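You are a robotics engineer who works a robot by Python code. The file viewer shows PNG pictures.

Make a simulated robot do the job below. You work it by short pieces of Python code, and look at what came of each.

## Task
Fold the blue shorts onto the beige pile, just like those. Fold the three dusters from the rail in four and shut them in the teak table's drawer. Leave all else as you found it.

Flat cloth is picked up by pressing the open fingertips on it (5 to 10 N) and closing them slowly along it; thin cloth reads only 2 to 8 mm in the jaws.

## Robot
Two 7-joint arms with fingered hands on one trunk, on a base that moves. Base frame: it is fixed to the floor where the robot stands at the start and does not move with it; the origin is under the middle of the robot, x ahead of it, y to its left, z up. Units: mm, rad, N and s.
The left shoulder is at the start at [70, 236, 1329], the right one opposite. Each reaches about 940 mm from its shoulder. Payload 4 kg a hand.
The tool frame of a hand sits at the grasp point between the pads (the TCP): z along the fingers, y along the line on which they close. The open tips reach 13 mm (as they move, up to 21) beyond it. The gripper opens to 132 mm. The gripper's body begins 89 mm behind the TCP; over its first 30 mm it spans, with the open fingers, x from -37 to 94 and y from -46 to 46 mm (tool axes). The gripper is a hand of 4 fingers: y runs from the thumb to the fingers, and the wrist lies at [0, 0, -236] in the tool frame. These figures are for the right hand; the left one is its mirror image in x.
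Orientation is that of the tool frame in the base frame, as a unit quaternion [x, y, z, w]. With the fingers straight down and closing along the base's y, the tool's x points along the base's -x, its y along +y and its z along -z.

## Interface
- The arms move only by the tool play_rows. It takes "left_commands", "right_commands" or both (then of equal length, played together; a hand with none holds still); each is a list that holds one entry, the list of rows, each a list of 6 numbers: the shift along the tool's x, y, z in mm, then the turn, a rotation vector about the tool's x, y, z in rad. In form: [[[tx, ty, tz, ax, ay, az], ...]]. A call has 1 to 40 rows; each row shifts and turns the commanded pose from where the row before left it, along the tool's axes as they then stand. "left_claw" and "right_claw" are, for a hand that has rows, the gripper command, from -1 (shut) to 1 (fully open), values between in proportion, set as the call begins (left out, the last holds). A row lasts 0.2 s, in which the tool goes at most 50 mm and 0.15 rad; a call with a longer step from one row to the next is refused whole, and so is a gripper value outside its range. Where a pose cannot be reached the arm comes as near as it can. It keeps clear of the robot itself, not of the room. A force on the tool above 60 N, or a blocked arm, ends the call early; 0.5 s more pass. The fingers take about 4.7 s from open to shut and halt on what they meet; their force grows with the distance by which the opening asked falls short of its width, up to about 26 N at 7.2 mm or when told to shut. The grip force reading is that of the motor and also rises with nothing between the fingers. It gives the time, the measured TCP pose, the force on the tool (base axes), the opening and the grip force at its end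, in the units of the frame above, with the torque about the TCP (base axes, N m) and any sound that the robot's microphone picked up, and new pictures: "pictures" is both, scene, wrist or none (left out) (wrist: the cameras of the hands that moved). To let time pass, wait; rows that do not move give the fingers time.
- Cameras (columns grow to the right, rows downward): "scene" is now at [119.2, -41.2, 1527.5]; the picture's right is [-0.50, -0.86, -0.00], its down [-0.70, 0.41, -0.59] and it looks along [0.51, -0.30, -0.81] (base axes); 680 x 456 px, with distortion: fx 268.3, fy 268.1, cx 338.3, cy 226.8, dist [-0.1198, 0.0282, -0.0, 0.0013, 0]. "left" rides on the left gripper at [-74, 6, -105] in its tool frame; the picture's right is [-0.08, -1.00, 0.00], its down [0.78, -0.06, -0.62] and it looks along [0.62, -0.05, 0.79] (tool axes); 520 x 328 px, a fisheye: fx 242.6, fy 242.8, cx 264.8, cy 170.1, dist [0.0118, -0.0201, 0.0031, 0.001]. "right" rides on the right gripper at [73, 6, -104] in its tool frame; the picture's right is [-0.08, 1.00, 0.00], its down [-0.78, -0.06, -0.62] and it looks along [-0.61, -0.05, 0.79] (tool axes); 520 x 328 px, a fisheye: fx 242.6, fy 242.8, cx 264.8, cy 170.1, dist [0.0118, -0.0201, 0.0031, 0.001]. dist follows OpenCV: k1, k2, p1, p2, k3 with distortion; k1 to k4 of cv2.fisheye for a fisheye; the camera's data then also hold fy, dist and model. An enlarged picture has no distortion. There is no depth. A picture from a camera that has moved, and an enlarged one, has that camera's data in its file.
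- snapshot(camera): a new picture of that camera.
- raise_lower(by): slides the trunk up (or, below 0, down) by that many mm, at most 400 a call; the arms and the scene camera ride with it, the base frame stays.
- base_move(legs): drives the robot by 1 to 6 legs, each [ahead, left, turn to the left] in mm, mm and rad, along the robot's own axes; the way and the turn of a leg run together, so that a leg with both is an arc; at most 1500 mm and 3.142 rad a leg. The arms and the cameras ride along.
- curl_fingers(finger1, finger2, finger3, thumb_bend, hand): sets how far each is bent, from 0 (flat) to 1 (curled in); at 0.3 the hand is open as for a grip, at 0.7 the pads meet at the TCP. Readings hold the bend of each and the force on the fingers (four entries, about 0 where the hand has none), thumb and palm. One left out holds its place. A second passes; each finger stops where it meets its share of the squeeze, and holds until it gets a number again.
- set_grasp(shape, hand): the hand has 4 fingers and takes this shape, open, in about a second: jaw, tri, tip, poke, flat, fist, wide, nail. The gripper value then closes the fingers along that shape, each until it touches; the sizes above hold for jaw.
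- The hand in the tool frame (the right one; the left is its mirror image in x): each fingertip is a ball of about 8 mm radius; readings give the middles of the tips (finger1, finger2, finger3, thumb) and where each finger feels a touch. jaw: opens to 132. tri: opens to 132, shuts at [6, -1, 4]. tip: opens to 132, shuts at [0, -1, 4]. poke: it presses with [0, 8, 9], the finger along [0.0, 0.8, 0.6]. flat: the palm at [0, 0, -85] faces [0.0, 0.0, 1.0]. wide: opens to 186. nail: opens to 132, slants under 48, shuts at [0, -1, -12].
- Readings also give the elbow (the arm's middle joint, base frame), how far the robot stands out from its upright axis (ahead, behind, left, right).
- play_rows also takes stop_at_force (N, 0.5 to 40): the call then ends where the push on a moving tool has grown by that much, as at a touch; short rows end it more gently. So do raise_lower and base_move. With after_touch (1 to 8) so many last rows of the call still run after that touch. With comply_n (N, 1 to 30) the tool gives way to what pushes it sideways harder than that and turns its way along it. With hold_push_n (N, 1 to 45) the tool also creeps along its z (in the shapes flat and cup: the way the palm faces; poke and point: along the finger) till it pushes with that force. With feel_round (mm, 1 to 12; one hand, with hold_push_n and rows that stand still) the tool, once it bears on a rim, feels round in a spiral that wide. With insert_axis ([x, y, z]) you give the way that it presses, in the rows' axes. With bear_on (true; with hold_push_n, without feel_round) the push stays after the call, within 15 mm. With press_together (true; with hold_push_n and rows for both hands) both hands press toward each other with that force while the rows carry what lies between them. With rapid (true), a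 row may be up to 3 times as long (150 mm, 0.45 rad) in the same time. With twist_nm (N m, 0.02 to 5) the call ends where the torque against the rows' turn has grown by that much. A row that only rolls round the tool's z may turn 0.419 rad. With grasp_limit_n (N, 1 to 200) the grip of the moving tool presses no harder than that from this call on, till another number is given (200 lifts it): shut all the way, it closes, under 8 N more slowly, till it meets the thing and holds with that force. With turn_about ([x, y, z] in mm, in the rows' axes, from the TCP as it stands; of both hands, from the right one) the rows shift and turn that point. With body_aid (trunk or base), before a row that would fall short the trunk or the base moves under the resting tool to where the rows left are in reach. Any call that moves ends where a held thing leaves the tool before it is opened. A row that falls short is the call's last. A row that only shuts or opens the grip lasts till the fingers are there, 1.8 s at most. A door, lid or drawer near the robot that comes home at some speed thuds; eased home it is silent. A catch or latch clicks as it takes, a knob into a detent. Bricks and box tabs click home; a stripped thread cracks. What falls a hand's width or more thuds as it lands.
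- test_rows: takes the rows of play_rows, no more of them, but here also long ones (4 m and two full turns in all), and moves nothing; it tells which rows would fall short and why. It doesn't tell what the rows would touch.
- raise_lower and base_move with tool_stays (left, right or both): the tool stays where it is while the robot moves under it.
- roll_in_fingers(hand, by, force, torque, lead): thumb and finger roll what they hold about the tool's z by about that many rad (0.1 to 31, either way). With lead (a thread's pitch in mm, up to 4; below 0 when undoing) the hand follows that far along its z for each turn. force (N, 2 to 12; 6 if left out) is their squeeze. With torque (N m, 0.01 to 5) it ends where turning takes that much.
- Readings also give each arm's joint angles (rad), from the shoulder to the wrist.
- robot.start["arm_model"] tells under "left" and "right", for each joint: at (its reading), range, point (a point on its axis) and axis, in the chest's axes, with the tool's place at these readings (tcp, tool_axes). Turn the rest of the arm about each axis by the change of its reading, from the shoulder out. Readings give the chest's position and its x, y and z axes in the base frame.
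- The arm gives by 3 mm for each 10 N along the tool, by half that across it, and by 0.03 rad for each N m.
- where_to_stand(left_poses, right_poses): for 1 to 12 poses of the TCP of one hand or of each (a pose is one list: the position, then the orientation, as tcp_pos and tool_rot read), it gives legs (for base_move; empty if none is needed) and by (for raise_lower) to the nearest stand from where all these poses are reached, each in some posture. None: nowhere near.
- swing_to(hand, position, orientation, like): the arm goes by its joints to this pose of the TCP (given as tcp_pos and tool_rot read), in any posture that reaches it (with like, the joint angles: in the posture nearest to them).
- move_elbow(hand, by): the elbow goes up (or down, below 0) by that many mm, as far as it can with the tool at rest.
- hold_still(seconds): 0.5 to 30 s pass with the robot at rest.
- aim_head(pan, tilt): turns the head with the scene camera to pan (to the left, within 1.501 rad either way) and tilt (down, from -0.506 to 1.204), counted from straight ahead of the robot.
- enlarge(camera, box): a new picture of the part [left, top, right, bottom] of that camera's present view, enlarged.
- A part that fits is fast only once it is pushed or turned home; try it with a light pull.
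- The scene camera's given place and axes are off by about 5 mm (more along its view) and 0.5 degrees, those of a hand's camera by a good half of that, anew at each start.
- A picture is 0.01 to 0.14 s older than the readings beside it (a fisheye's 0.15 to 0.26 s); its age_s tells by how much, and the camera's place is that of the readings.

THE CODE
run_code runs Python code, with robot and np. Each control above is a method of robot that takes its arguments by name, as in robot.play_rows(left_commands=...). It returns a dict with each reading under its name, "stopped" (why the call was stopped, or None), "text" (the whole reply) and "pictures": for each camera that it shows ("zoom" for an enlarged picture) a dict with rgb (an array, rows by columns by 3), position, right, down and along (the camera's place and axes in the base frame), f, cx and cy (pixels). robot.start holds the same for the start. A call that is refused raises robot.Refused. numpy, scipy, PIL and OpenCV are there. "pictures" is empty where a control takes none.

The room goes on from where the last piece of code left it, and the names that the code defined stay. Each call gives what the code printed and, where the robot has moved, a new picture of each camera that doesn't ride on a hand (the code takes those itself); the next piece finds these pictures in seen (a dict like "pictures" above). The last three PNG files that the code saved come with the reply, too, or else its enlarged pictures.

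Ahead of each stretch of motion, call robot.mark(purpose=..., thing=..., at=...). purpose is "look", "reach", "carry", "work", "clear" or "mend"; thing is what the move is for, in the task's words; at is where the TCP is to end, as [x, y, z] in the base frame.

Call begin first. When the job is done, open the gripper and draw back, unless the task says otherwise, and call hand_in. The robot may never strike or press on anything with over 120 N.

Request:
begin()

```text
The code runs in /workdir/runs/start0.
time: 0.0
left_tcp_pos: [409.5, -40.4, 876.4]
left_tool_rot: [0.0, 1.0, -0.003, 0.002]
left_ft_force: [0.0, 0.0, 0.0]
left_torque: [0.0, 0.0, 0.0]
left_width: 131.7
left_gripper_force: 0.0
left_shape: jaw
left_bend: [0.3, 0.3, 0.3, 0.3]
left_finger forces: [0.0, 0.0, 0.0, 0.0, 0.0, 0.1]
left_fingertips: [[-23.4, 73.9, 5.5], [0.3, 74.3, 4.9], [22.6, 73.6, 5.2], [0.4, -75.8, 4.2]]
left_joint angles: [0.209, -0.045, -0.798, 1.817, 0.29, -2.0, 2.1]
left_elbow: [163.0, 198.0, 995.1]
right_tcp_pos: [437.2, -515.1, 899.6]
right_tool_rot: [-0.002, 1.0, 0.002, -0.001]
right_ft_force: [0.0, 0.0, 0.0]
right_torque: [0.0, 0.0, 0.0]
right_width: 132.0
right_gripper_force: 0.1
right_shape: jaw
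right_bend: [0.3, 0.3, 0.3, 0.3]
right_finger forces: [0.0, 0.0, 0.0, 0.1, 0.0, 0.0]
right_fingertips: [[23.3, 73.7, 5.2], [0.5, 73.6, 5.6], [-24.1, 74.7, 5.1], [0.5, -74.8, 3.3]]
right_joint angles: [1.459, 1.351, -1.799, 1.646, -1.236, -0.047, 0.288]
right_elbow: [174.0, -567.9, 1310.1]
trunk travel left (down, up): [-808.0, 132.0]
robot x, y, heading: [-0.2, -2.4, -0.002]
stands out: [510.0, 290.0, 300.0, 640.0]
chest position: [3.2, -2.8, 1328.6]
chest axes: [[1.0, 0.0, -0.0025], [0.0, 1.0, 0.0021], [0.0025, -0.0021, 1.0]]
head pan, tilt: [-0.525, 0.937]
at 0 s; pictures: scene
```

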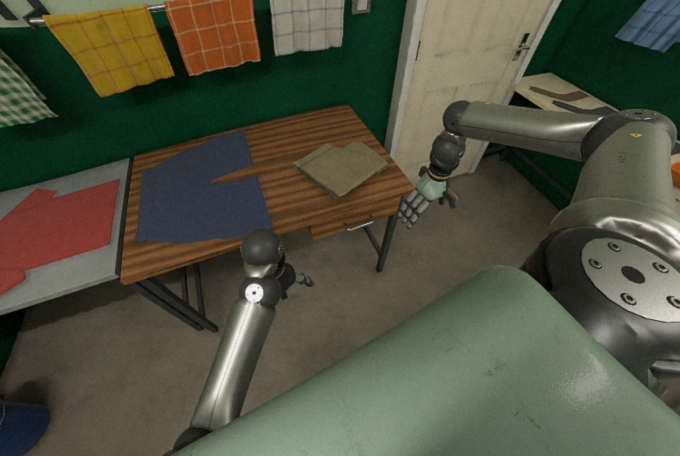

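```python
print(robot.start.keys())
for k,v in robot.start.items():
    if k not in ('pictures','text'): print(k, v)
p=robot.start['pictures']['scene']
print({k:v for k,v in p.items() if k!='rgb'})
r=robot.enlarge(camera='scene', box=[110,90,430,300])
print(r['text'])
print({k:v for k,v in r['pictures']['zoom'].items() if k!='rgb'}, r['pictures']['zoom']['rgb'].shape)
r=robot.enlarge(camera='scene', box=[280,120,410,210])
r=robot.enlarge(camera='scene', box=[0,0,380,150])
```

```text
dict_keys(['stopped', 'text', 'time', 'left_tcp_pos', 'left_tool_rot', 'left_ft_force', 'left_torque', 'left_width', 'left_gripper_force', 'left_shape', 'left_bend', 'left_finger forces', 'left_fingertips', 'left_joint angles', 'left_elbow', 'right_tcp_pos', 'right_tool_rot', 'right_ft_force', 'right_torque', 'right_width', 'right_gripper_force', 'right_shape', 'right_bend', 'right_finger forces', 'right_fingertips', 'right_joint angles', 'right_elbow', 'trunk travel left (down, up)', 'robot x, y, heading', 'stands out', 'chest position', 'chest axes', 'head pan, tilt', 'pictures', 'arm_model'])
stopped None
time 0.0
left_tcp_pos [409.5, -40.4, 876.4]
left_tool_rot [0.0, 1.0, -0.003, 0.002]
left_ft_force [0.0, 0.0, 0.0]
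left_torque [0.0, 0.0, 0.0]
left_width 131.7
left_gripper_force 0.0
left_shape jaw
left_bend [0.3, 0.3, 0.3, 0.3]
left_finger forces [0.0, 0.0, 0.0, 0.0, 0.0, 0.1]
left_fingertips [[-23.4, 73.9, 5.5], [0.3, 74.3, 4.9], [22.6, 73.6, 5.2], [0.4, -75.8, 4.2]]
left_joint angles [0.209, -0.045, -0.798, 1.817, 0.29, -2.0, 2.1]
left_elbow [163.0, 198.0, 995.1]
right_tcp_pos [437.2, -515.1, 899.6]
right_tool_rot [-0.002, 1.0, 0.002, -0.001]
right_ft_force [0.0, 0.0, 0.0]
right_torque [0.0, 0.0, 0.0]
right_width 132.0
right_gripper_force 0.1
right_shape jaw
right_bend [0.3, 0.3, 0.3, 0.3]
right_finger forces [0.0, 0.0, 0.0, 0.1, 0.0, 0.0]
right_fingertips [[23.3, 73.7, 5.2], [0.5, 73.6, 5.6], [-24.1, 74.7, 5.1], [0.5, -74.8, 3.3]]
right_joint angles [1.459, 1.351, -1.799, 1.646, -1.236, -0.047, 0.288]
right_elbow [174.0, -567.9, 1310.1]
trunk travel left (down, up) [-808.0, 132.0]
robot x, y, heading [-0.2, -2.4, -0.002]
stands out [510.0, 290.0, 300.0, 640.0]
chest position [3.2, -2.8, 1328.6]
chest axes [[1.0, 0.0, -0.0025], [0.0, 1.0, 0.0021], [0.0025, -0.0021, 1.0]]
head pan, tilt [-0.525, 0.937]
arm_model {'left': {'at': [0.20926, -0.04468, -0.79796, 1.81636, 0.28972, -1.99962, 2.09963], 'range': [[-1.15192, 2.96706], [-0.40143, 2.56563], [-2.56563, 2.56563], [0.03491, 2.51327], [-1.46608, 1.46608], [-2.00713, 2.00713], [-3.00197, 3.00197]], 'point': [[66.7, 165.1, 0.1], [66.7, 238.3, -0.1], [88.5, 233.5, -101.8], [160.8, 199.6, -333.6], [341.8, 1.7, -246.7], [403.1, -33.9, -213.1], [403.6, -34.5, -268.1]], 'axis': [[0.0, -1.0, 0.0021], [0.9776, 0.0004, 0.2102], [-0.21, 0.0468, 0.9766], [-0.7065, -0.6978, -0.1185], [-0.368, 0.2192, 0.9036], [-0.5043, -0.8635, 0.004], [-0.0098, 0.0104, 0.9999]], 'slides': [False, False, False, False, False, False, False], 'tcp': [405.4, -36.4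, -449.4], 'tool_axes': [[-1.0, -0.0004, -0.0098], [-0.0003, 0.9999, -0.0104], [0.0098, -0.0104, -0.9999]]}, 'right': {'at': [1.45979, 1.35019, -1.79874, 1.64654, -1.23517, -0.0466, 0.28746], 'range': [[-1.15192, 2.96706], [-0.40143, 2.56563], [-2.56563, 2.56563], [0.03491, 2.51327], [-1.46608, 1.46608], [-2.00713, 2.00713], [-3.00197, 3.00197]], 'point': [[66.7, -159.4, 0.8], [66.7, -232.7, 0.9], [89.3, -334.4, -1.3], [171.1, -565.0, -16.9], [432.6, -514.9, -109.5], [431.9, -511.4, -187.9], [432.1, -511.3, -242.9]], 'axis': [[0.0, -1.0, 0.0021], [-0.1083, -0.0021, -0.9941], [0.2176, -0.9758, -0.0216], [0.3248, 0.0515, 0.9444], [0.2867, -0.9569, -0.0464], [0.958, 0.2868, 0.0036], [0.0035, 0.001, -1.0]], 'slides': [False, False, False, False, False, False, False], 'tcp': [432.7, -511.1, -424.3], 'tool_axes': [[-1.0, -0.0035, -0.0035], [-0.0035, 1.0, 0.0009], [0.0035, 0.001, -1.0]]}}
{'position': array([ 119.2,  -41.2, 1527.5]), 'right': array([-5.017e-01, -8.650e-01, -6.000e-04]), 'down': array([-0.6983,  0.4054, -0.5899]), 'along': array([ 0.5105, -0.2956, -0.8075]), 'f': 268.3, 'cx': 338.3, 'cy': 226.8, 'fy': 268.1, 'dist': array([-0.1198,  0.0282, -0.    ,  0.0013,  0.    ]), 'model': 'radial', 'age_s': 0.103}
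1.93 times; it has an f, cx and cy of its own
{'position': array([ 119.2,  -41.2, 1527.5]), 'right': array([-5.017e-01, -8.650e-01, -6.000e-04]), 'down': array([-0.6983,  0.4054, -0.5899]), 'along': array([ 0.5105, -0.2956, -0.8075]), 'f': 518.1, 'cx': 495.0, 'cy': 297.9, 'age_s': 0.103} (455, 680, 3)
at 0 s; pictures: 002_zoom.png, 003_zoom.png, 004_zoom.png
```

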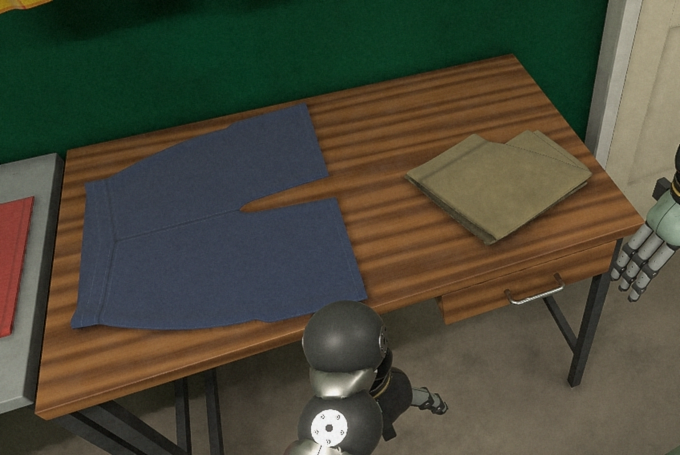

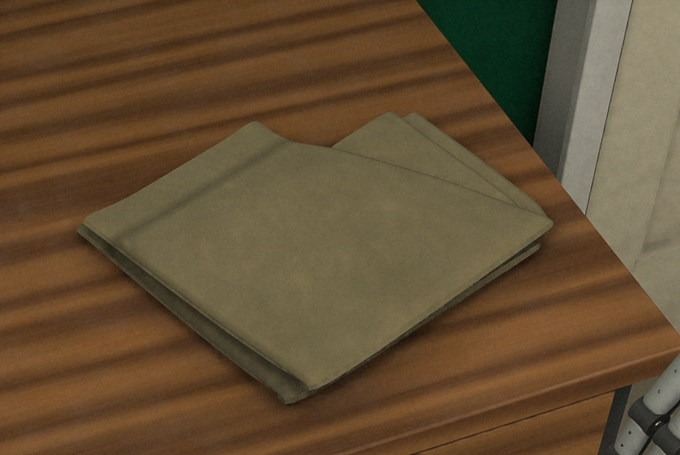

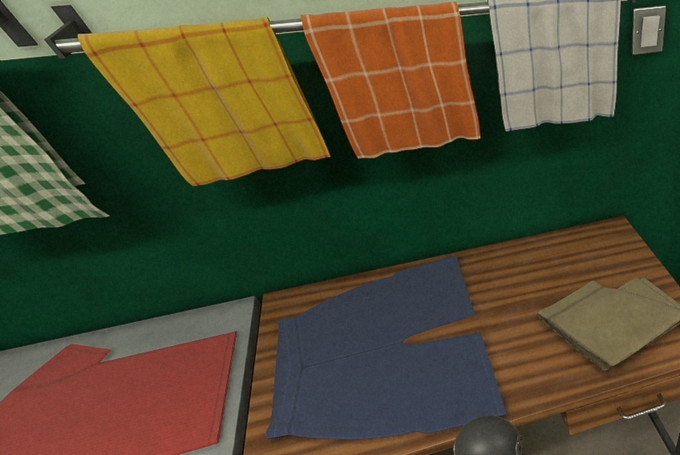

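```python
import cv2, numpy as np
from PIL import Image
from scipy.spatial.transform import Rotation as R
np.set_printoptions(precision=1, suppress=True, linewidth=160)
def ray(p,u,v):
    fx=p['f']; fy=p.get('fy',fx)
    K=np.array([[fx,0,p['cx']],[0,fy,p['cy']],[0,0,1.]])
    pt=np.array([[[u,v]]],float)
    if 'dist' in p and p.get('dist') is not None:
        if p.get('model')=='radial':
            x,y=cv2.undistortPointsIter(pt,K,np.array(p['dist'],float),None,None,(cv2.TERM_CRITERIA_COUNT|cv2.TERM_CRITERIA_EPS,100,1e-9))[0,0]
        else:
            x,y=cv2.fisheye.undistortPoints(pt,K,np.array(p['dist'],float)[:4])[0,0]
    else:
        x=(u-p['cx'])/fx; y=(v-p['cy'])/fy
    d=np.array(p['along'])+x*np.array(p['right'])+y*np.array(p['down'])
    return np.array(p['position'],float), d/np.linalg.norm(d)
def hit(p,u,v,z):
    o,d=ray(p,u,v); return o+d*(z-o[2])/d[2]
def hitx(p,u,v,x):
    o,d=ray(p,u,v); return o+d*(x-o[0])/d[0]
def proj(p,P):
    P=np.atleast_2d(np.array(P,float))-np.array(p['position'])
    c=np.stack([P@np.array(p['right']),P@np.array(p['down']),P@np.array(p['along'])],1)
    fx=p['f']; fy=p.get('fy',fx)
    x=c[:,0]/c[:,2]; y=c[:,1]/c[:,2]
    if p.get('dist') is not None:
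        k=np.array(p['dist'],float)
        if p.get('model')=='radial':
            r2=x*x+y*y; s=1+k[0]*r2+k[1]*r2**2+k[4]*r2**3
            x,y=x*s+2*k[2]*x*y+k[3]*(r2+2*x*x), y*s+k[2]*(r2+2*y*y)+2*k[3]*x*y
        else:
            rr=np.hypot(c[:,0],c[:,1]); th=np.arctan2(rr,c[:,2])
            td=th*(1+k[0]*th**2+k[1]*th**4+k[2]*th**6+k[3]*th**8)
            x=c[:,0]/np.maximum(rr,1e-9)*td; y=c[:,1]/np.maximum(rr,1e-9)*td
    out=np.stack([fx*x+p['cx'],fy*y+p['cy']],1)
    out[c[:,2]<=1]=-1e4
    return out
def tri(obs):
    A=np.zeros((3,3));b=np.zeros(3);rs=[]
    for p,u,v in obs:
        o,d=ray(p,u,v);M=np.eye(3)-np.outer(d,d);A+=M;b+=M@o;rs.append((o,M))
    X=np.linalg.solve(A,b)
    return X,[round(float(np.linalg.norm(M@(X-o))),1) for o,M in rs]
def zoom(box,cam='scene'):
    return robot.enlarge(camera=cam,box=[int(b) for b in box])['pictures']['zoom']
def save(a,name,s=1):
    a=np.asarray(a)
    if s!=1: a=cv2.resize(a,None,fx=s,fy=s,interpolation=cv2.INTER_CUBIC)
    Image.fromarray(a.astype(np.uint8)).save(name)
S0=robot.start['pictures']['scene']
z_table0=zoom([110,90,430,300])
a=zoom([285,135,350,200]); b=zoom([330,135,395,190]); c=zoom([300,190,420,270])
```

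```text
at 0 s; pictures: 006_zoom.png, 007_zoom.png, 008_zoom.png
```

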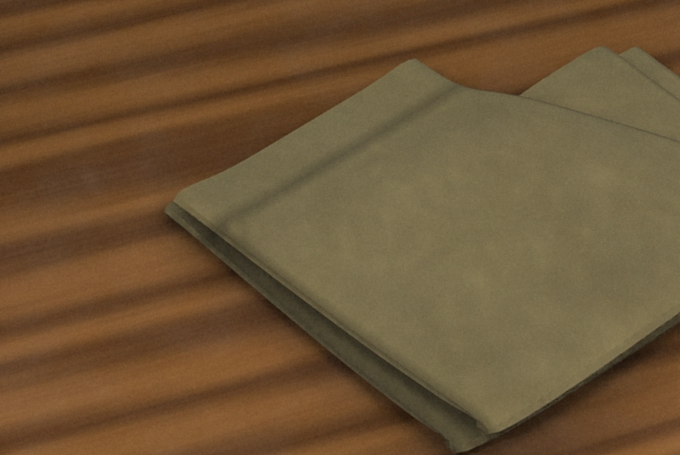

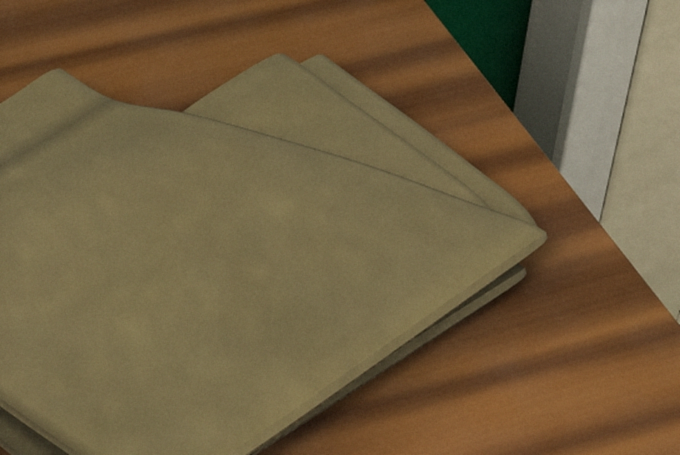

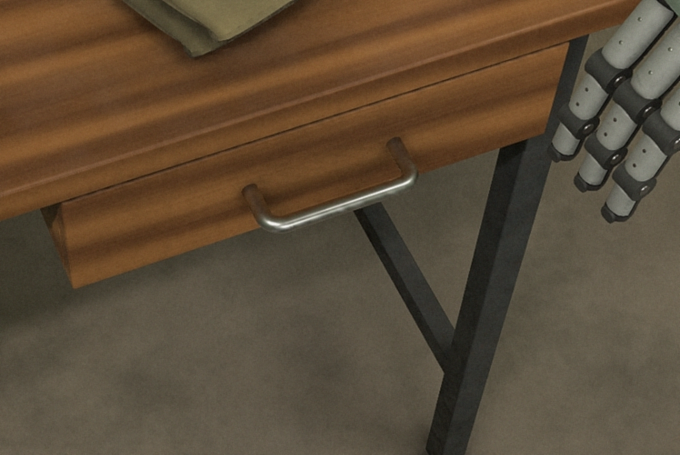

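```python
R0=robot.snapshot(camera='right')['pictures']['right']; L0=robot.snapshot(camera='left')['pictures']['left']
save(R0['rgb'],'r0.png',2); save(L0['rgb'],'l0.png',2)
print({k:v for k,v in R0.items() if k!='rgb'})
for z in (700,750,800):
    print(z,[hit(z_table0,u,v,z) for u,v in [(645,222),(514,54),(35,413),(67,149)]])
print(hit(z_table0,574,386,0))
```

```text
{'position': array([ 364.2, -509.3, 1004.4]), 'right': array([0.1, 1. , 0. ]), 'down': array([ 0.8, -0.1,  0.6]), 'along': array([ 0.6, -0. , -0.8]), 'f': 242.6, 'cx': 264.8, 'cy': 170.1, 'fy': 242.8, 'dist': array([ 0., -0.,  0.,  0.]), 'model': 'fisheye', 'age_s': 0.199}
700 [array([ 655.6, -735.8,  700. ]), array([1401.2, -850.5,  700. ]), array([825.7, 455. , 700. ]), array([1580.4,  351.4,  700. ])]
750 [array([ 623.2, -693.8,  750. ]), array([1323.8, -801.6,  750. ]), array([783., 425., 750.]), array([1492.1,  327.7,  750. ])]
800 [array([ 590.8, -651.9,  800. ]), array([1246.3, -752.7,  800. ]), array([740.3, 395. , 800. ]), array([1403.8,  304. ,  800. ])]
[ 649.6 -644.5    0. ]
at 0 s; pictures: r0.png, l0.png
```

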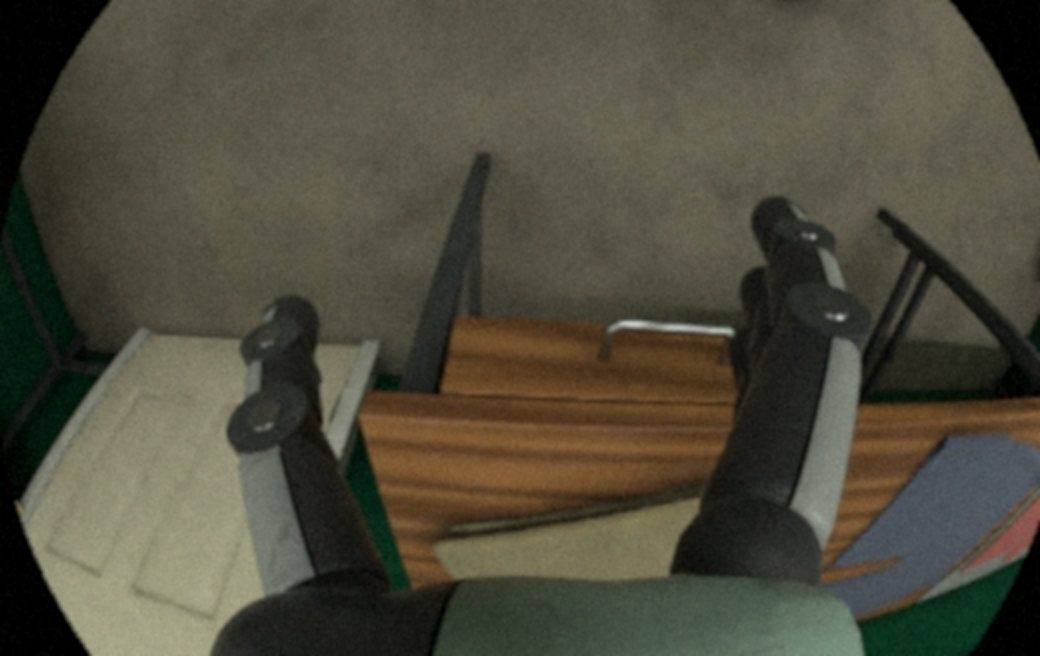

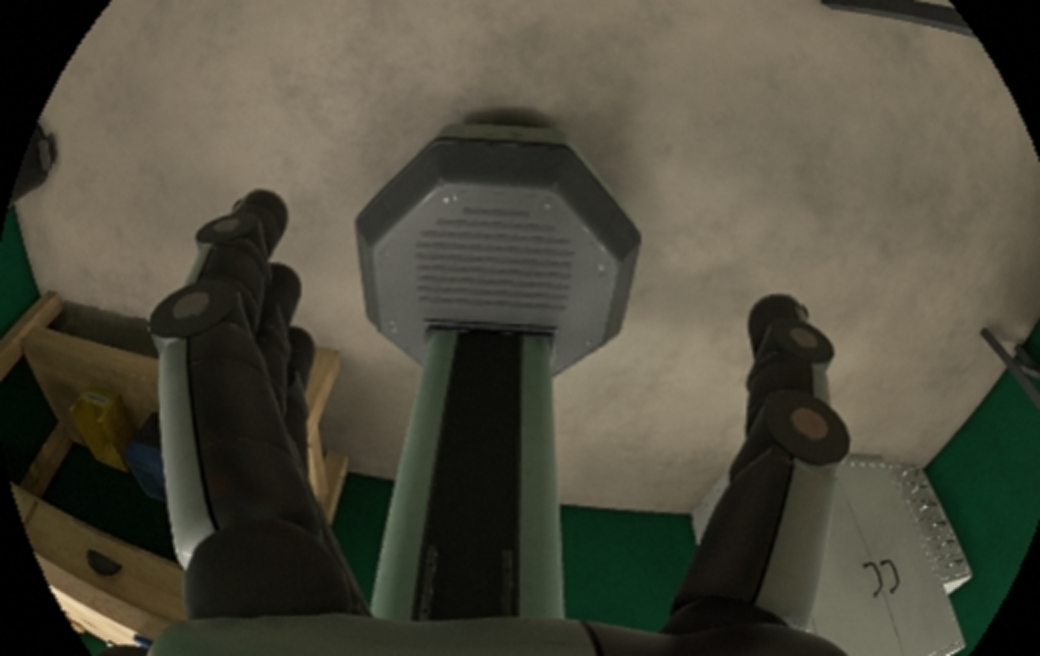

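```python
zr=zoom([160,130,400,290],'right')
zs=zoom([335,150,425,240])
```

```text
at 0 s; pictures: 011_zoom.png, 012_zoom.png
```

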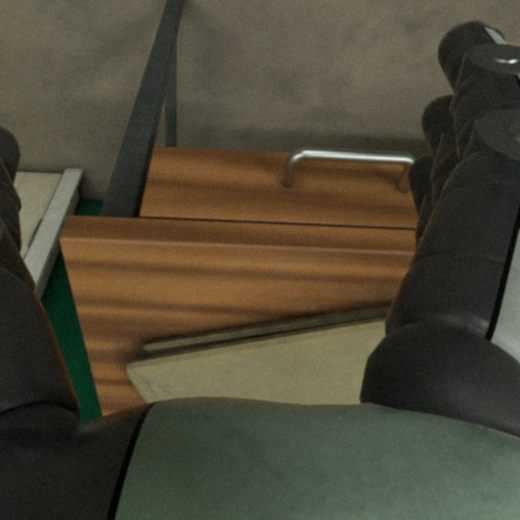

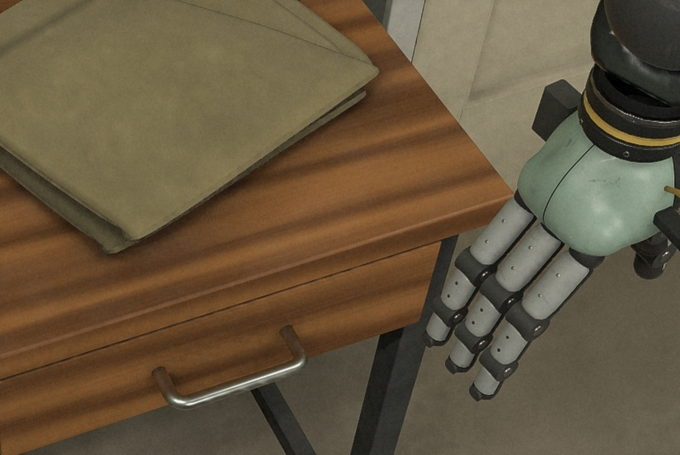

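```python
print('corner',tri([(zr,60,238),(zs,515,194)]))
print('handle R foot',tri([(zr,288,183),(zs,286,329)]))
print('handle L foot',tri([(zr,403,188),(zs,158,371)]))
print('handle R bend',tri([(zr,298,155),(zs,300,363)]))
print('pile corner',tri([(zr,127,366),(zs,379,72)]))
print('pile corner low',tri([(zr,141,349),(zs,367,94)]))
print('drawer BR',tri([(zr,154,147),(zs,419,323)]))
print('drawer TR',tri([(zr,140,216),(zs,440,241)]))
```

```text
corner (array([ 581. , -639.2,  803.7]), [8.7, 8.7])
handle R foot (array([ 612.4, -468.2,  720.7]), [5.0, 5.0])
handle L foot (array([ 631.8, -364.8,  713.9]), [4.8, 4.8])
handle R bend (array([ 581.5, -460.2,  720.3]), [3.5, 3.5])
pile corner (array([ 735.8, -624.1,  813.5]), [8.8, 8.8])
pile corner low (array([ 730.3, -611.5,  800.9]), [8.1, 8.1])
drawer BR (array([ 585.8, -583.2,  688.4]), [3.0, 3.0])
drawer TR (array([ 591.3, -587. ,  773.9]), [6.1, 6.1])
at 0 s; pictures: none, as the robot has not moved
```

```python
TH=np.arctan2(-149.5,1047)   # table heading
def TF(a,b,z=0):  # table frame: a depth from front edge, b from right end to left
    return np.array([591+a*np.cos(TH)-b*np.sin(TH), -652+a*np.sin(TH)+b*np.cos(TH), z])
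def toT(P):
    d=np.array(P[:2])-np.array([591,-652]); return np.array([d[0]*np.cos(TH)+d[1]*np.sin(TH), -d[0]*np.sin(TH)+d[1]*np.cos(TH)]+list(P[2:]))
def topview(ps,a0,a1,b0,b1,z,s=1.0,grid=50,name=None,marks=()):
    if isinstance(ps,dict): ps=[ps]
    H=int((a1-a0)*s);W=int((b1-b0)*s)
    aa=a1-(np.arange(H)+.5)/s; bb=b1-(np.arange(W)+.5)/s
    A,B=np.meshgrid(aa,bb,indexing='ij')
    P=np.stack([591+A*np.cos(TH)-B*np.sin(TH), -652+A*np.sin(TH)+B*np.cos(TH), np.full_like(A,z)],-1).reshape(-1,3)
    out=np.zeros((H,W,3),np.uint8)
    for p in ps:
        uv=proj(p,P).reshape(H,W,2).astype(np.float32)
        im=cv2.remap(np.ascontiguousarray(p['rgb']),uv[...,0],uv[...,1],cv2.INTER_CUBIC)
        h,w=p['rgb'].shape[:2]
        m=(uv[...,0]>=1)&(uv[...,0]<w-2)&(uv[...,1]>=1)&(uv[...,1]<h-2)
        out[m]=im[m]
    raw=out.copy()
    out=np.clip(out.astype(float)*1.35,0,255).astype(np.uint8)
    if grid:
        ov=out.copy()
        for a in np.arange(np.ceil(a0/grid)*grid,a1,grid):
            y=int((a1-a)*s); cv2.line(ov,(0,y),(W,y),(255,255,255),1)
        for b in np.arange(np.ceil(b0/grid)*grid,b1,grid):
            x=int((b1-b)*s); cv2.line(ov,(x,0),(x,H),(255,255,255),1)
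        out=cv2.addWeighted(ov,0.22,out,0.78,0)
        for a in np.arange(np.ceil(a0/grid)*grid,a1,grid):
            cv2.putText(out,str(int(a)),(2,int((a1-a)*s)-2),cv2.FONT_HERSHEY_SIMPLEX,0.38,(255,255,0),1)
        for b in np.arange(np.ceil(b0/grid)*grid,b1,grid):
            cv2.putText(out,str(int(b)),(int((b1-b)*s)+2,H-4),cv2.FONT_HERSHEY_SIMPLEX,0.38,(255,255,0),1)
    for (a,b) in marks:
        cv2.circle(out,(int((b1-b)*s),int((a1-a)*s)),4,(255,0,0),1)
    if name: save(out,name)
    return raw
zp=zoom([280,120,410,210]); zsh=zoom([125,115,290,255])
topview([S0,z_table0,zp,zsh],-50,720,-50,1120,800,1.0,name='top0.png');
topview([S0,z_table0,zp,zsh],0,450,-20,450,815,2.0,name='top1.png');
```

```text
at 0 s; pictures: top0.png, top1.png
```

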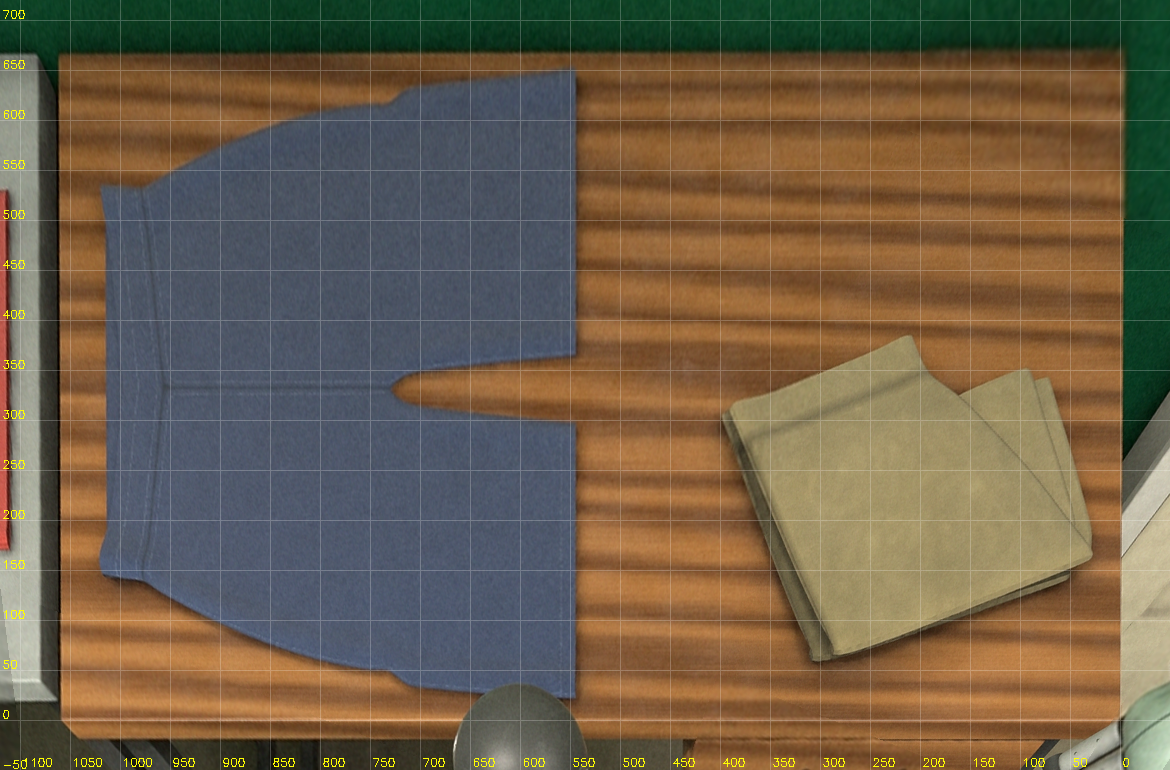

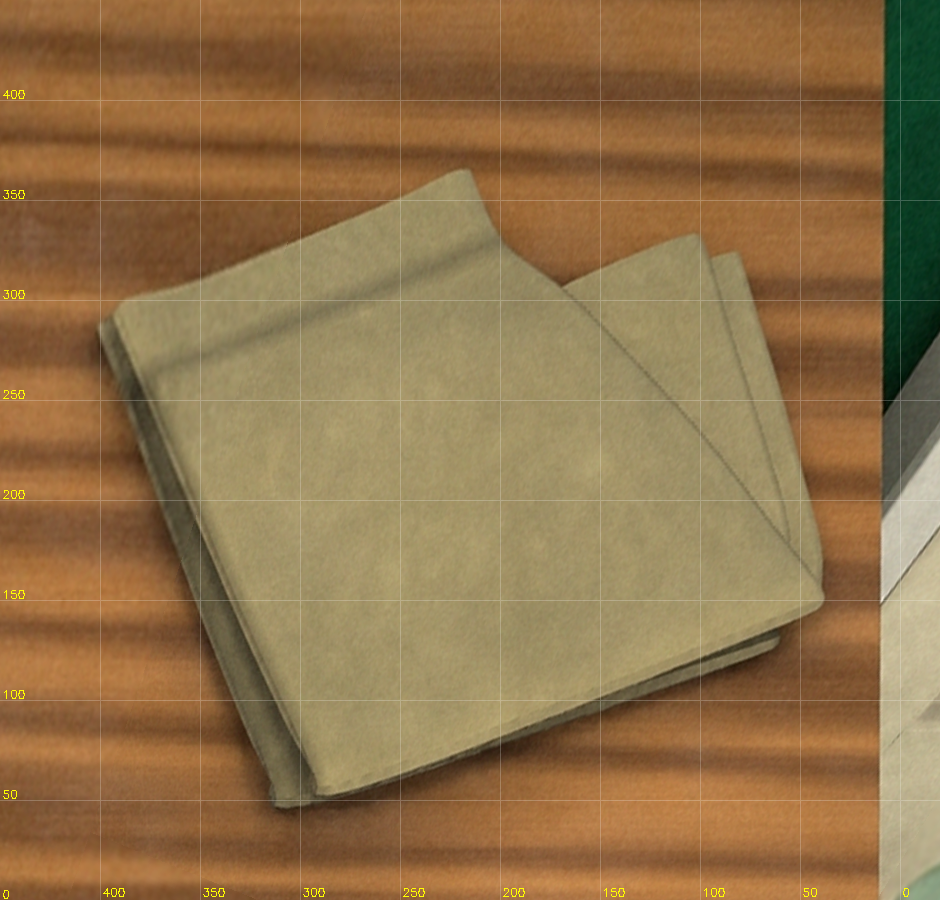

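```python
zl=zoom([150,30,350,328],'left')
for nm,(u,v) in dict(baseL=(356,219),baseR=(640,238),frontL=(437,140),frontR=(565,143),wheel=(500,122),topL=(447,183),topR=(555,187),colL=(428,330),colR=(553,335),colL2=(372,615),colR2=(563,615)).items():
    print(nm,[hit(L0,u/2,v/2,z) for z in (0,150,250,350)])
for nm,(u,v) in dict(colL2=(372,615),colR2=(563,615)).items():
    print(nm,[hit(L0,u/2,v/2,z) for z in (800,900,950)])
```

```text
baseL [array([ 40.3, 320.1,   0. ]), array([108.1, 266.1, 150. ]), array([153.3, 230. , 250. ]), array([198.6, 194. , 350. ])]
baseR [array([  34.6, -324.6,    0. ]), array([ 103.3, -280.1,  150. ]), array([ 149.1, -250.4,  250. ]), array([ 194.9, -220.8,  350. ])]
frontL [array([226., 131.,   0.]), array([265.4, 105.9, 150. ]), array([291.7,  89.1, 250. ]), array([318. ,  72.3, 350. ])]
frontR [array([ 235.3, -130.2,    0. ]), array([ 273.3, -115.5,  150. ]), array([ 298.7, -105.6,  250. ]), array([324. , -95.7, 350. ])]
wheel [array([269.6,   4. ,   0. ]), array([302.4,  -1.7, 150. ]), array([324.2,  -5.6, 250. ]), array([346.1,  -9.4, 350. ])]
topL [array([131.2, 109.3,   0. ]), array([185.1,  87.5, 150. ]), array([221.,  73., 250.]), array([257. ,  58.4, 350. ])]
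topR [array([ 136.6, -119.6,    0. ]), array([ 189.7, -106.5,  150. ]), array([225.1, -97.7, 250. ]), array([260.5, -88.9, 350. ])]
colL [array([-262.4,  163.1,    0. ]), array([-148.3,  133. ,  150. ]), array([-72.2, 113. , 250. ]), array([  3.8,  93. , 350. ])]
colR [array([-254.9, -156.2,    0. ]), array([-141.9, -137.4,  150. ]), array([ -66.6, -124.9,  250. ]), array([   8.6, -112.4,  350. ])]
colL2 [array([-2471.1,   698.1,    -0. ]), array([-2019.3,   586.3,   150. ]), array([-1718.2,   511.7,   250. ]), array([-1417. ,   437.1,   350. ])]
colR2 [array([-2230.2,  -441.6,     0. ]), array([-1815.3,  -379.2,   150. ]), array([-1538.7,  -337.6,   250. ]), array([-1262.1,  -296. ,   350. ])]
colL2 [array([-61.8, 101.6, 800. ]), array([239.4,  27. , 900. ]), array([389.9, -10.2, 950. ])]
colR2 [array([ -17.3, -108.9,  800. ]), array([259.3, -67.3, 900. ]), array([397.6, -46.5, 950. ])]
at 0 s; pictures: 015_zoom.png
```

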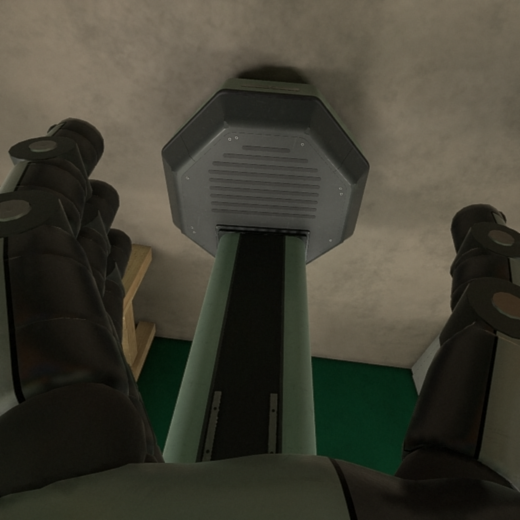

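```python
def hita(p,u,v,a):
    o,d=ray(p,u,v); n=np.array([np.cos(TH),np.sin(TH),0]); t=(a-toT(o)[0])/(d@n); return o+d*t
zrail=zoom([0,0,380,150])
for a in (580,620,660):
    print(a)
    for nm,(u,v) in dict(railL=(57,47),railM=(288,26),railR=(476,9),yTL=(80,35),yTR=(268,19),yBL=(193,186),yBR=(330,157),oTL=(302,15),oBL=(359,159),oBR=(480,138),wBL=(505,131),wBR=(615,116)).items():
        print('  ',nm,toT(hita(zrail,u,v,a)))
zy=zoom([20,0,180,110]); zo=zoom([150,0,380,90])
```

```text
580
   railL [ 580.  1030.5 1333.2]
   railM [ 580.   694.3 1333.4]
   railR [ 580.   360.5 1333.4]
   yTL [ 580.   990.4 1344.5]
   yTR [ 580.   719.8 1344.3]
   yBL [ 580.   996.4 1111.6]
   yBR [ 580.   729.6 1124.9]
   oTL [ 580.   664.8 1345.7]
   oBL [ 580.   676.2 1112.5]
   oBR [ 580.   407.2 1116. ]
   wBL [ 580.   346.3 1122.2]
   wBR [ 580.    65.3 1117.3]
620
   railL [ 620.  1047.8 1326.3]
   railM [ 620.   699.8 1326.5]
   railR [ 620.   354.2 1326.6]
   yTL [ 620.  1006.4 1338.1]
   yTR [ 620.   726.2 1337.9]
   yBL [ 620.  1012.6 1096.9]
   yBR [ 620.   736.4 1110.7]
   oTL [ 620.   669.3 1339.3]
   oBL [ 620.   681.1 1097.9]
   oBR [ 620.   402.6 1101.5]
   wBL [ 620.   339.6 1107.9]
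   wBR [ 620.    48.7 1102.9]
660
   railL [ 660.  1065.2 1319.4]
   railM [ 660.   705.3 1319.7]
   railR [ 660.   347.9 1319.8]
   yTL [ 660.  1022.4 1331.6]
   yTR [ 660.   732.6 1331.4]
   yBL [ 660.  1028.8 1082.2]
   yBR [ 660.   743.2 1096.4]
   oTL [ 660.   673.8 1332.9]
   oBL [ 660.   686.  1083.2]
   oBR [ 660.  398. 1087.]
   wBL [ 660.   332.8 1093.6]
   wBR [ 660.    32.  1088.4]
at 0 s; pictures: 016_zoom.png, 017_zoom.png, 018_zoom.png
```

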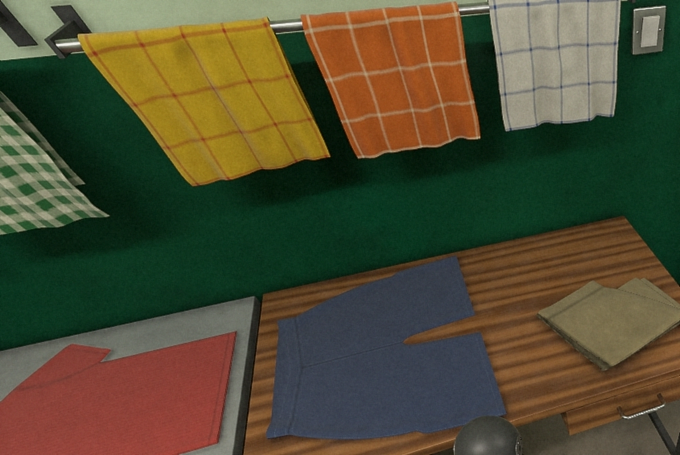

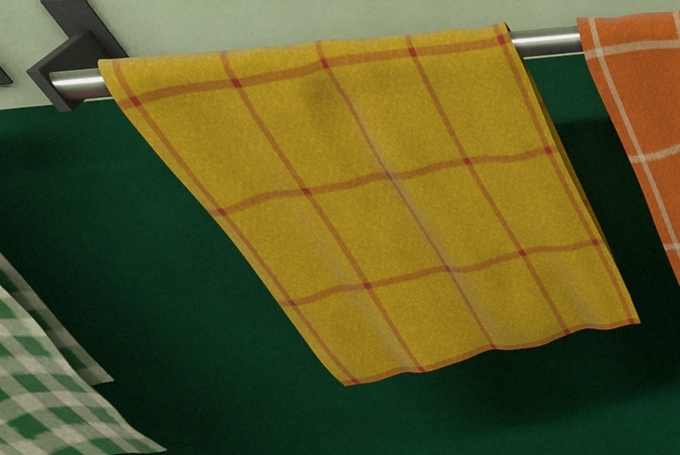

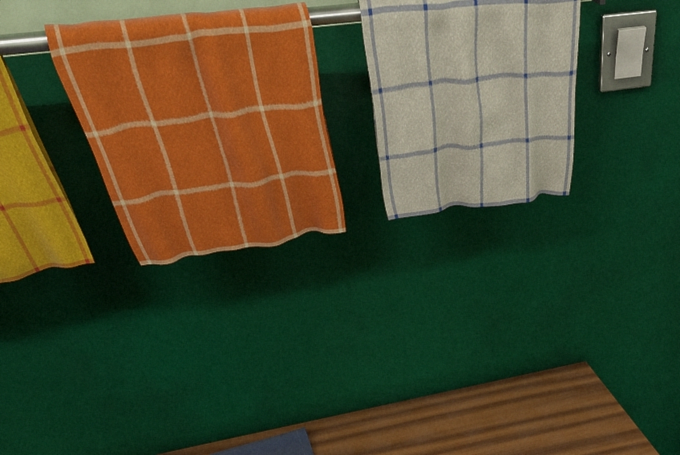

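```python
from scipy.optimize import least_squares
AM=robot.start['arm_model']
def fk(h,q):
    m=AM[h]; Rm=np.eye(3); t=np.zeros(3); pts=[]; axs=[]
    for i in range(7):
        ax=np.array(m['axis'][i]); ax=ax/np.linalg.norm(ax); p=np.array(m['point'][i])
        pts.append(Rm@p+t); axs.append(Rm@ax)
        Ri=R.from_rotvec(ax*(q[i]-m['at'][i])).as_matrix()
        t=Rm@(p-Ri@p)+t; Rm=Rm@Ri
    T0=np.array(m['tool_axes']).T
    U,_,V=np.linalg.svd(T0); T0=U@V
    return Rm@np.array(m['tcp'])+t, Rm@T0, np.array(pts), np.array(axs)
def Rz(t): return R.from_rotvec([0,0,t]).as_matrix()
def ik(h,P,Rt,stand,q0,wreg=1.0):
    # stand=(x,y,heading,chestz)
    Rc=Rz(stand[2]); c=np.array([stand[0],stand[1],stand[3]])+Rc@np.array([3.4,-0.4,0])
    Pl=Rc.T@(np.array(P)-c); Rl=Rc.T@Rt
    rg=np.array(AM[h]['range']); q0=np.clip(q0,rg[:,0]+.021,rg[:,1]-.021)
    def f(q):
        p,Rr,_,_=fk(h,q)
        return np.r_[p-Pl,300*R.from_matrix(Rr@Rl.T).as_rotvec(),wreg*(q-q0)]
    s=least_squares(f,q0,bounds=(rg[:,0]+.02,rg[:,1]-.02),max_nfev=60)
    e=f(s.x); pts=fk(h,s.x)[2]@Rc.T+c
    return s.x,np.linalg.norm(e[:3]),np.linalg.norm(e[3:6])/300,pts
A_=np.array([np.cos(TH),np.sin(TH),0]); B_=np.array([-np.sin(TH),np.cos(TH),0]); Z_=np.array([0,0,1.])
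def TV(a,b,z): return a*A_+b*B_+z*Z_
def ori(zdir,ydir):
    z=np.array(zdir,float); z/=np.linalg.norm(z); y=np.array(ydir,float); y=y-z*(y@z); y/=np.linalg.norm(y)
    return np.stack([np.cross(y,z),y,z],1)
def down(yaw,tilt=0,tdir=0):
    # yaw: direction of tool y in the table frame (deg, 0=+a, 90=+b); fingers lean by tilt (deg) toward table direction tdir
    y=TV(np.cos(np.radians(yaw)),np.sin(np.radians(yaw)),0)
    R0_=ori([0,0,-1],y)
    d=TV(np.cos(np.radians(tdir)),np.sin(np.radians(tdir)),0)
    ax=np.cross([0,0,-1.],d)
    return R.from_rotvec(ax*np.radians(tilt)).as_matrix()@R0_
for h in ('left','right'):
    q=np.array(robot.start[h+'_joint angles']); p,Rr,pts,ax=fk(h,q)
    print(h,p+robot.start['chest position'],np.linalg.norm(np.diff(pts,axis=0),axis=1))
    p,Rr,pts,ax=fk(h,np.zeros(7)); print(p,pts,np.round(ax,2),np.round(Rr,2))
```

```text
left [408.4 -39.4 879.4] [ 73.2 104.1 245.2 281.9  78.4  55. ]
[  69.   236.3 -942.3] [[  66.7  165.1    0.1]
 [  66.7  238.3   -0.1]
 [  66.9  238.1 -104.2]
 [  99.   237.6 -347.3]
 [  68.2  237.  -627.5]
 [  68.4  236.9 -706. ]
 [  68.5  236.8 -761. ]] [[ 0. -1.  0.]
 [ 1. -0.  0.]
 [-0.  0.  1.]
 [ 0. -1.  0.]
 [ 1.  0.  0.]
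 [ 0. -1.  0.]
 [-0.  0.  1.]] [[-0.  1.  0.]
 [ 1.  0. -0.]
 [-0.  0. -1.]]
right [ 435.  -514.6  904. ] [ 73.3 104.2 245.2 281.9  78.5  55. ]
[  69.2 -234.7 -941.4] [[  66.7 -159.4    0.8]
 [  66.6 -232.7    0.9]
 [  67.  -233.  -103.3]
 [  99.  -233.4 -346.3]
 [  68.4 -234.1 -626.6]
 [  68.5 -234.3 -705. ]
 [  68.7 -234.4 -760. ]] [[ 0. -1.  0.]
 [-1. -0. -0.]
 [ 0. -0. -1.]
 [ 0. -1.  0.]
 [-1. -0. -0.]
 [ 0. -1.  0.]
 [ 0. -0. -1.]] [[-0.  1.  0.]
 [ 1.  0. -0.]
 [-0.  0. -1.]]
at 0 s; pictures: none, as the robot has not moved
```

```python
rng=np.random.default_rng(0)
def stand(a,b,cz,dh=0):
    p=TF(a,b); return (p[0],p[1],TH+dh,cz)
def sols(h,P,Rt,st,n=14):
    rg=np.array(AM[h]['range']); out=[]
    for i in range(n):
        q0=rg.mean(1)+(rng.random(7)-.5)*(rg[:,1]-rg[:,0])*0.8
        q,e,er,pts=ik(h,P,Rt,st,q0,0.3)
        if e<1.5 and er<0.01: out.append((q,pts))
    return out
def marg(h,q):
    rg=np.array(AM[h]['range']); return np.minimum(q-rg[:,0],rg[:,1]-q).min()
import time
t0=time.time()
for ac in (-150,-200,-250):
  for cz in (1330,1250):
    for tilt in (25,35,45):
        st=stand(ac,810,cz)
        s=sols('right',TF(628,580,815),down(-90,tilt),st,4)
        print(ac,cz,tilt,len(s),[np.round(max(s,key=lambda x:marg('right',x[0]))[0],2)] if s else '')
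print(time.time()-t0)
```

```text
-150 1330 25 2 [array([ 0.8,  0.2, -0.4,  0.7, -0.5, -0.9,  2.3])]
-150 1330 35 3 [array([ 1.2,  0.4, -1.9,  0.9, -0.5, -0.3, -2.7])]
-150 1330 45 3 [array([ 1.1,  0.5, -1.8,  1. , -0.3, -0.5, -2.8])]
-150 1250 25 1 [array([ 0.8,  0.2, -0.3,  0.9, -0.7, -1.1,  2.4])]
-150 1250 35 3 [array([ 0.7, -0.3,  0.3,  1.1,  0.6, -1. ,  0.7])]
-150 1250 45 3 [array([ 0.5,  0.1, -0.1,  1.3, -0.1, -0.9,  1.8])]
-200 1330 25 0 
-200 1330 35 3 [array([ 0.8,  0. , -0. ,  0.5, -0. , -0.7,  1.6])]
-200 1330 45 3 [array([ 0.8,  0.2, -0.7,  0.7, -0.2, -0.5,  2.4])]
-200 1250 25 3 [array([ 1.4, -0. ,  2.4,  0.2,  0.7,  0.5, -0.7])]
-200 1250 35 4 [array([ 1. ,  0.3, -0.8,  0.7, -0.7, -0.7,  2.8])]
-200 1250 45 3 [array([ 0.7,  0.2, -0.3,  1. , -0.2, -0.8,  2. ])]
-250 1330 25 0 
-250 1330 35 0 
-250 1330 45 0 
-250 1250 25 0 
-250 1250 35 0 
-250 1250 45 4 [array([ 0.9,  0.1, -0.2,  0.6, -0.1, -0.7,  1.8])]
3.681720495223999
at 0 s; pictures: none, as the robot has not moved
```

```python
zlg=zoom([110,250,250,350])
topview([S0,z_table0,zlg],-400,720,-100,1300,0,0.8,name='floor.png');
print(toT([0,0,0]))
```

```text
[-677.2  561.9    0. ]
at 0 s; pictures: floor.png
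```

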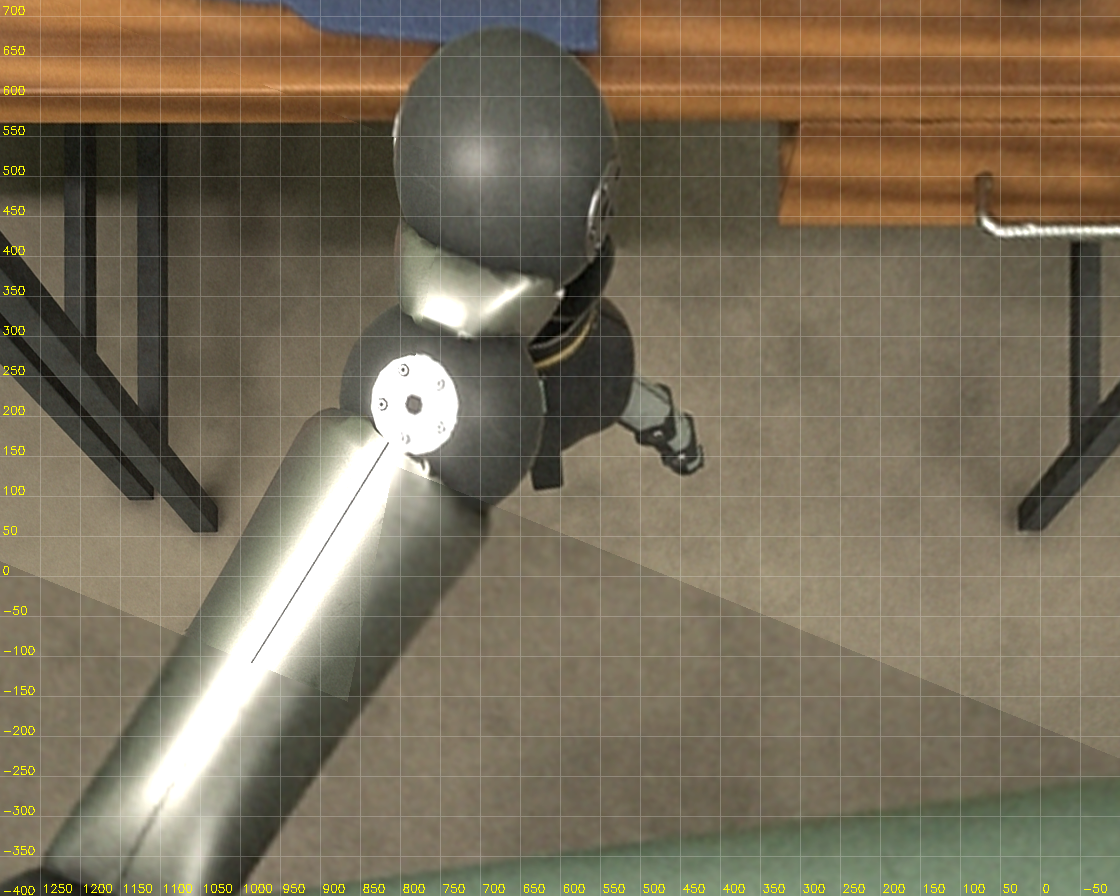

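```python
print(hit(R0,484/2,155/2,0), hit(R0,883/2,211/2,0), hit(S0,214,331,0))
ST=dict(robot.start)
def upd(r,show=True):
    global ST
    for k,v in r.items():
        if k not in('pictures',): ST[k]=v
    if show: st()
    return r
def st():
    s='t=%.1f stopped=%s base=%s T=%s cz=%.0f'%(ST['time'],ST['stopped'],ST['robot x, y, heading'],toT(ST['robot x, y, heading'][:2]),ST['chest position'][2])
    print(s)
    for h in('left','right'):
        print(' ',h,'T',toT(ST[h+'_tcp_pos']),'F',ST[h+'_ft_force'],'w',ST[h+'_width'],'g',ST[h+'_gripper_force'],'q',np.round(ST[h+'_joint angles'],2).tolist(),'elb',toT(ST[h+'_elbow']))
def drive(a,b,dh=0,**kw):
    x,y,hd=ST['robot x, y, heading']; p=TF(a,b)[:2]-np.array([x,y]); dth=TH+dh-hd
    # the leg is an arc: chord direction is turned by half of the turn
    k=1.0 if abs(dth)<1e-4 else (dth/2)/np.sin(dth/2)
    l=Rz(-(hd+dth/2))[:2,:2]@p*k
    r=robot.base_move(legs=[[float(l[0]),float(l[1]),float(dth)]],**kw)
    return upd(r)
robot.mark(purpose='look',thing='blue shorts',at=list(ST['right_tcp_pos']))
r=upd(robot.aim_head(pan=0.0,tilt=0.85),False); S1=r['pictures']['scene']
Z1=[zoom(b) for b in ([130,110,430,310],[380,130,600,300],[100,0,400,140],[330,0,630,140])]
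save(S1['rgb'],'s1.png')
print(S1['position'])
```

```text
[ 645.4 -620.1    0. ] [787.2 401.7   0. ] [804.7 380.9   0. ]
[ 134.5   -3.2 1534.4]
at 1 s; pictures: scene, s1.png
```

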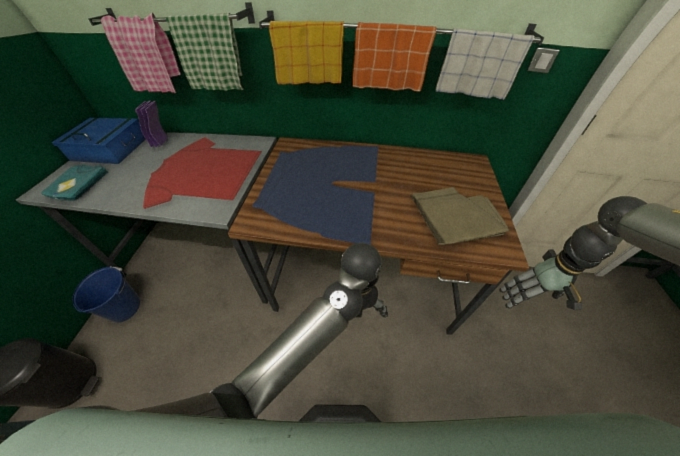

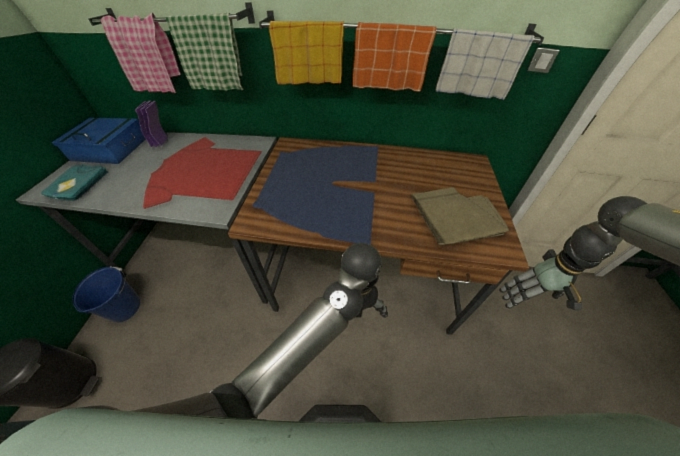

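```python
Z1+= [zoom(b) for b in ([240,135,390,250],[400,175,530,290],[255,10,355,95],[345,10,445,100],[430,20,560,110],[215,215,300,320],[420,250,530,345])]
R1=robot.snapshot(camera='right')['pictures']['right']
robot.mark(purpose='reach',thing='blue shorts',at=TF(105,235,900).tolist())
r=drive(-330,750); S2=r['pictures']['scene']
save(S2['rgb'],'s2.png',1.5)
```

```text
t=4.4 stopped=None base=[372.3, 135.0, -0.145] T=[-327.8  748.2] cz=1328
  left T [ 82.8 709.  875.9] F [0.0, -0.2, 0.0] w 131.7 g 0.1 q [0.21, -0.04, -0.8, 1.82, 0.29, -2.0, 2.1] elb [-163.5  947.3  995.1]
  right T [108.2 233.9 899.5] F [0.0, 0.0, -0.6] w 132.0 g 0.0 q [1.46, 1.35, -1.8, 1.64, -1.24, -0.04, 0.29] elb [-155.2  182.  1310. ]
at 4 s; pictures: scene, s2.png
```

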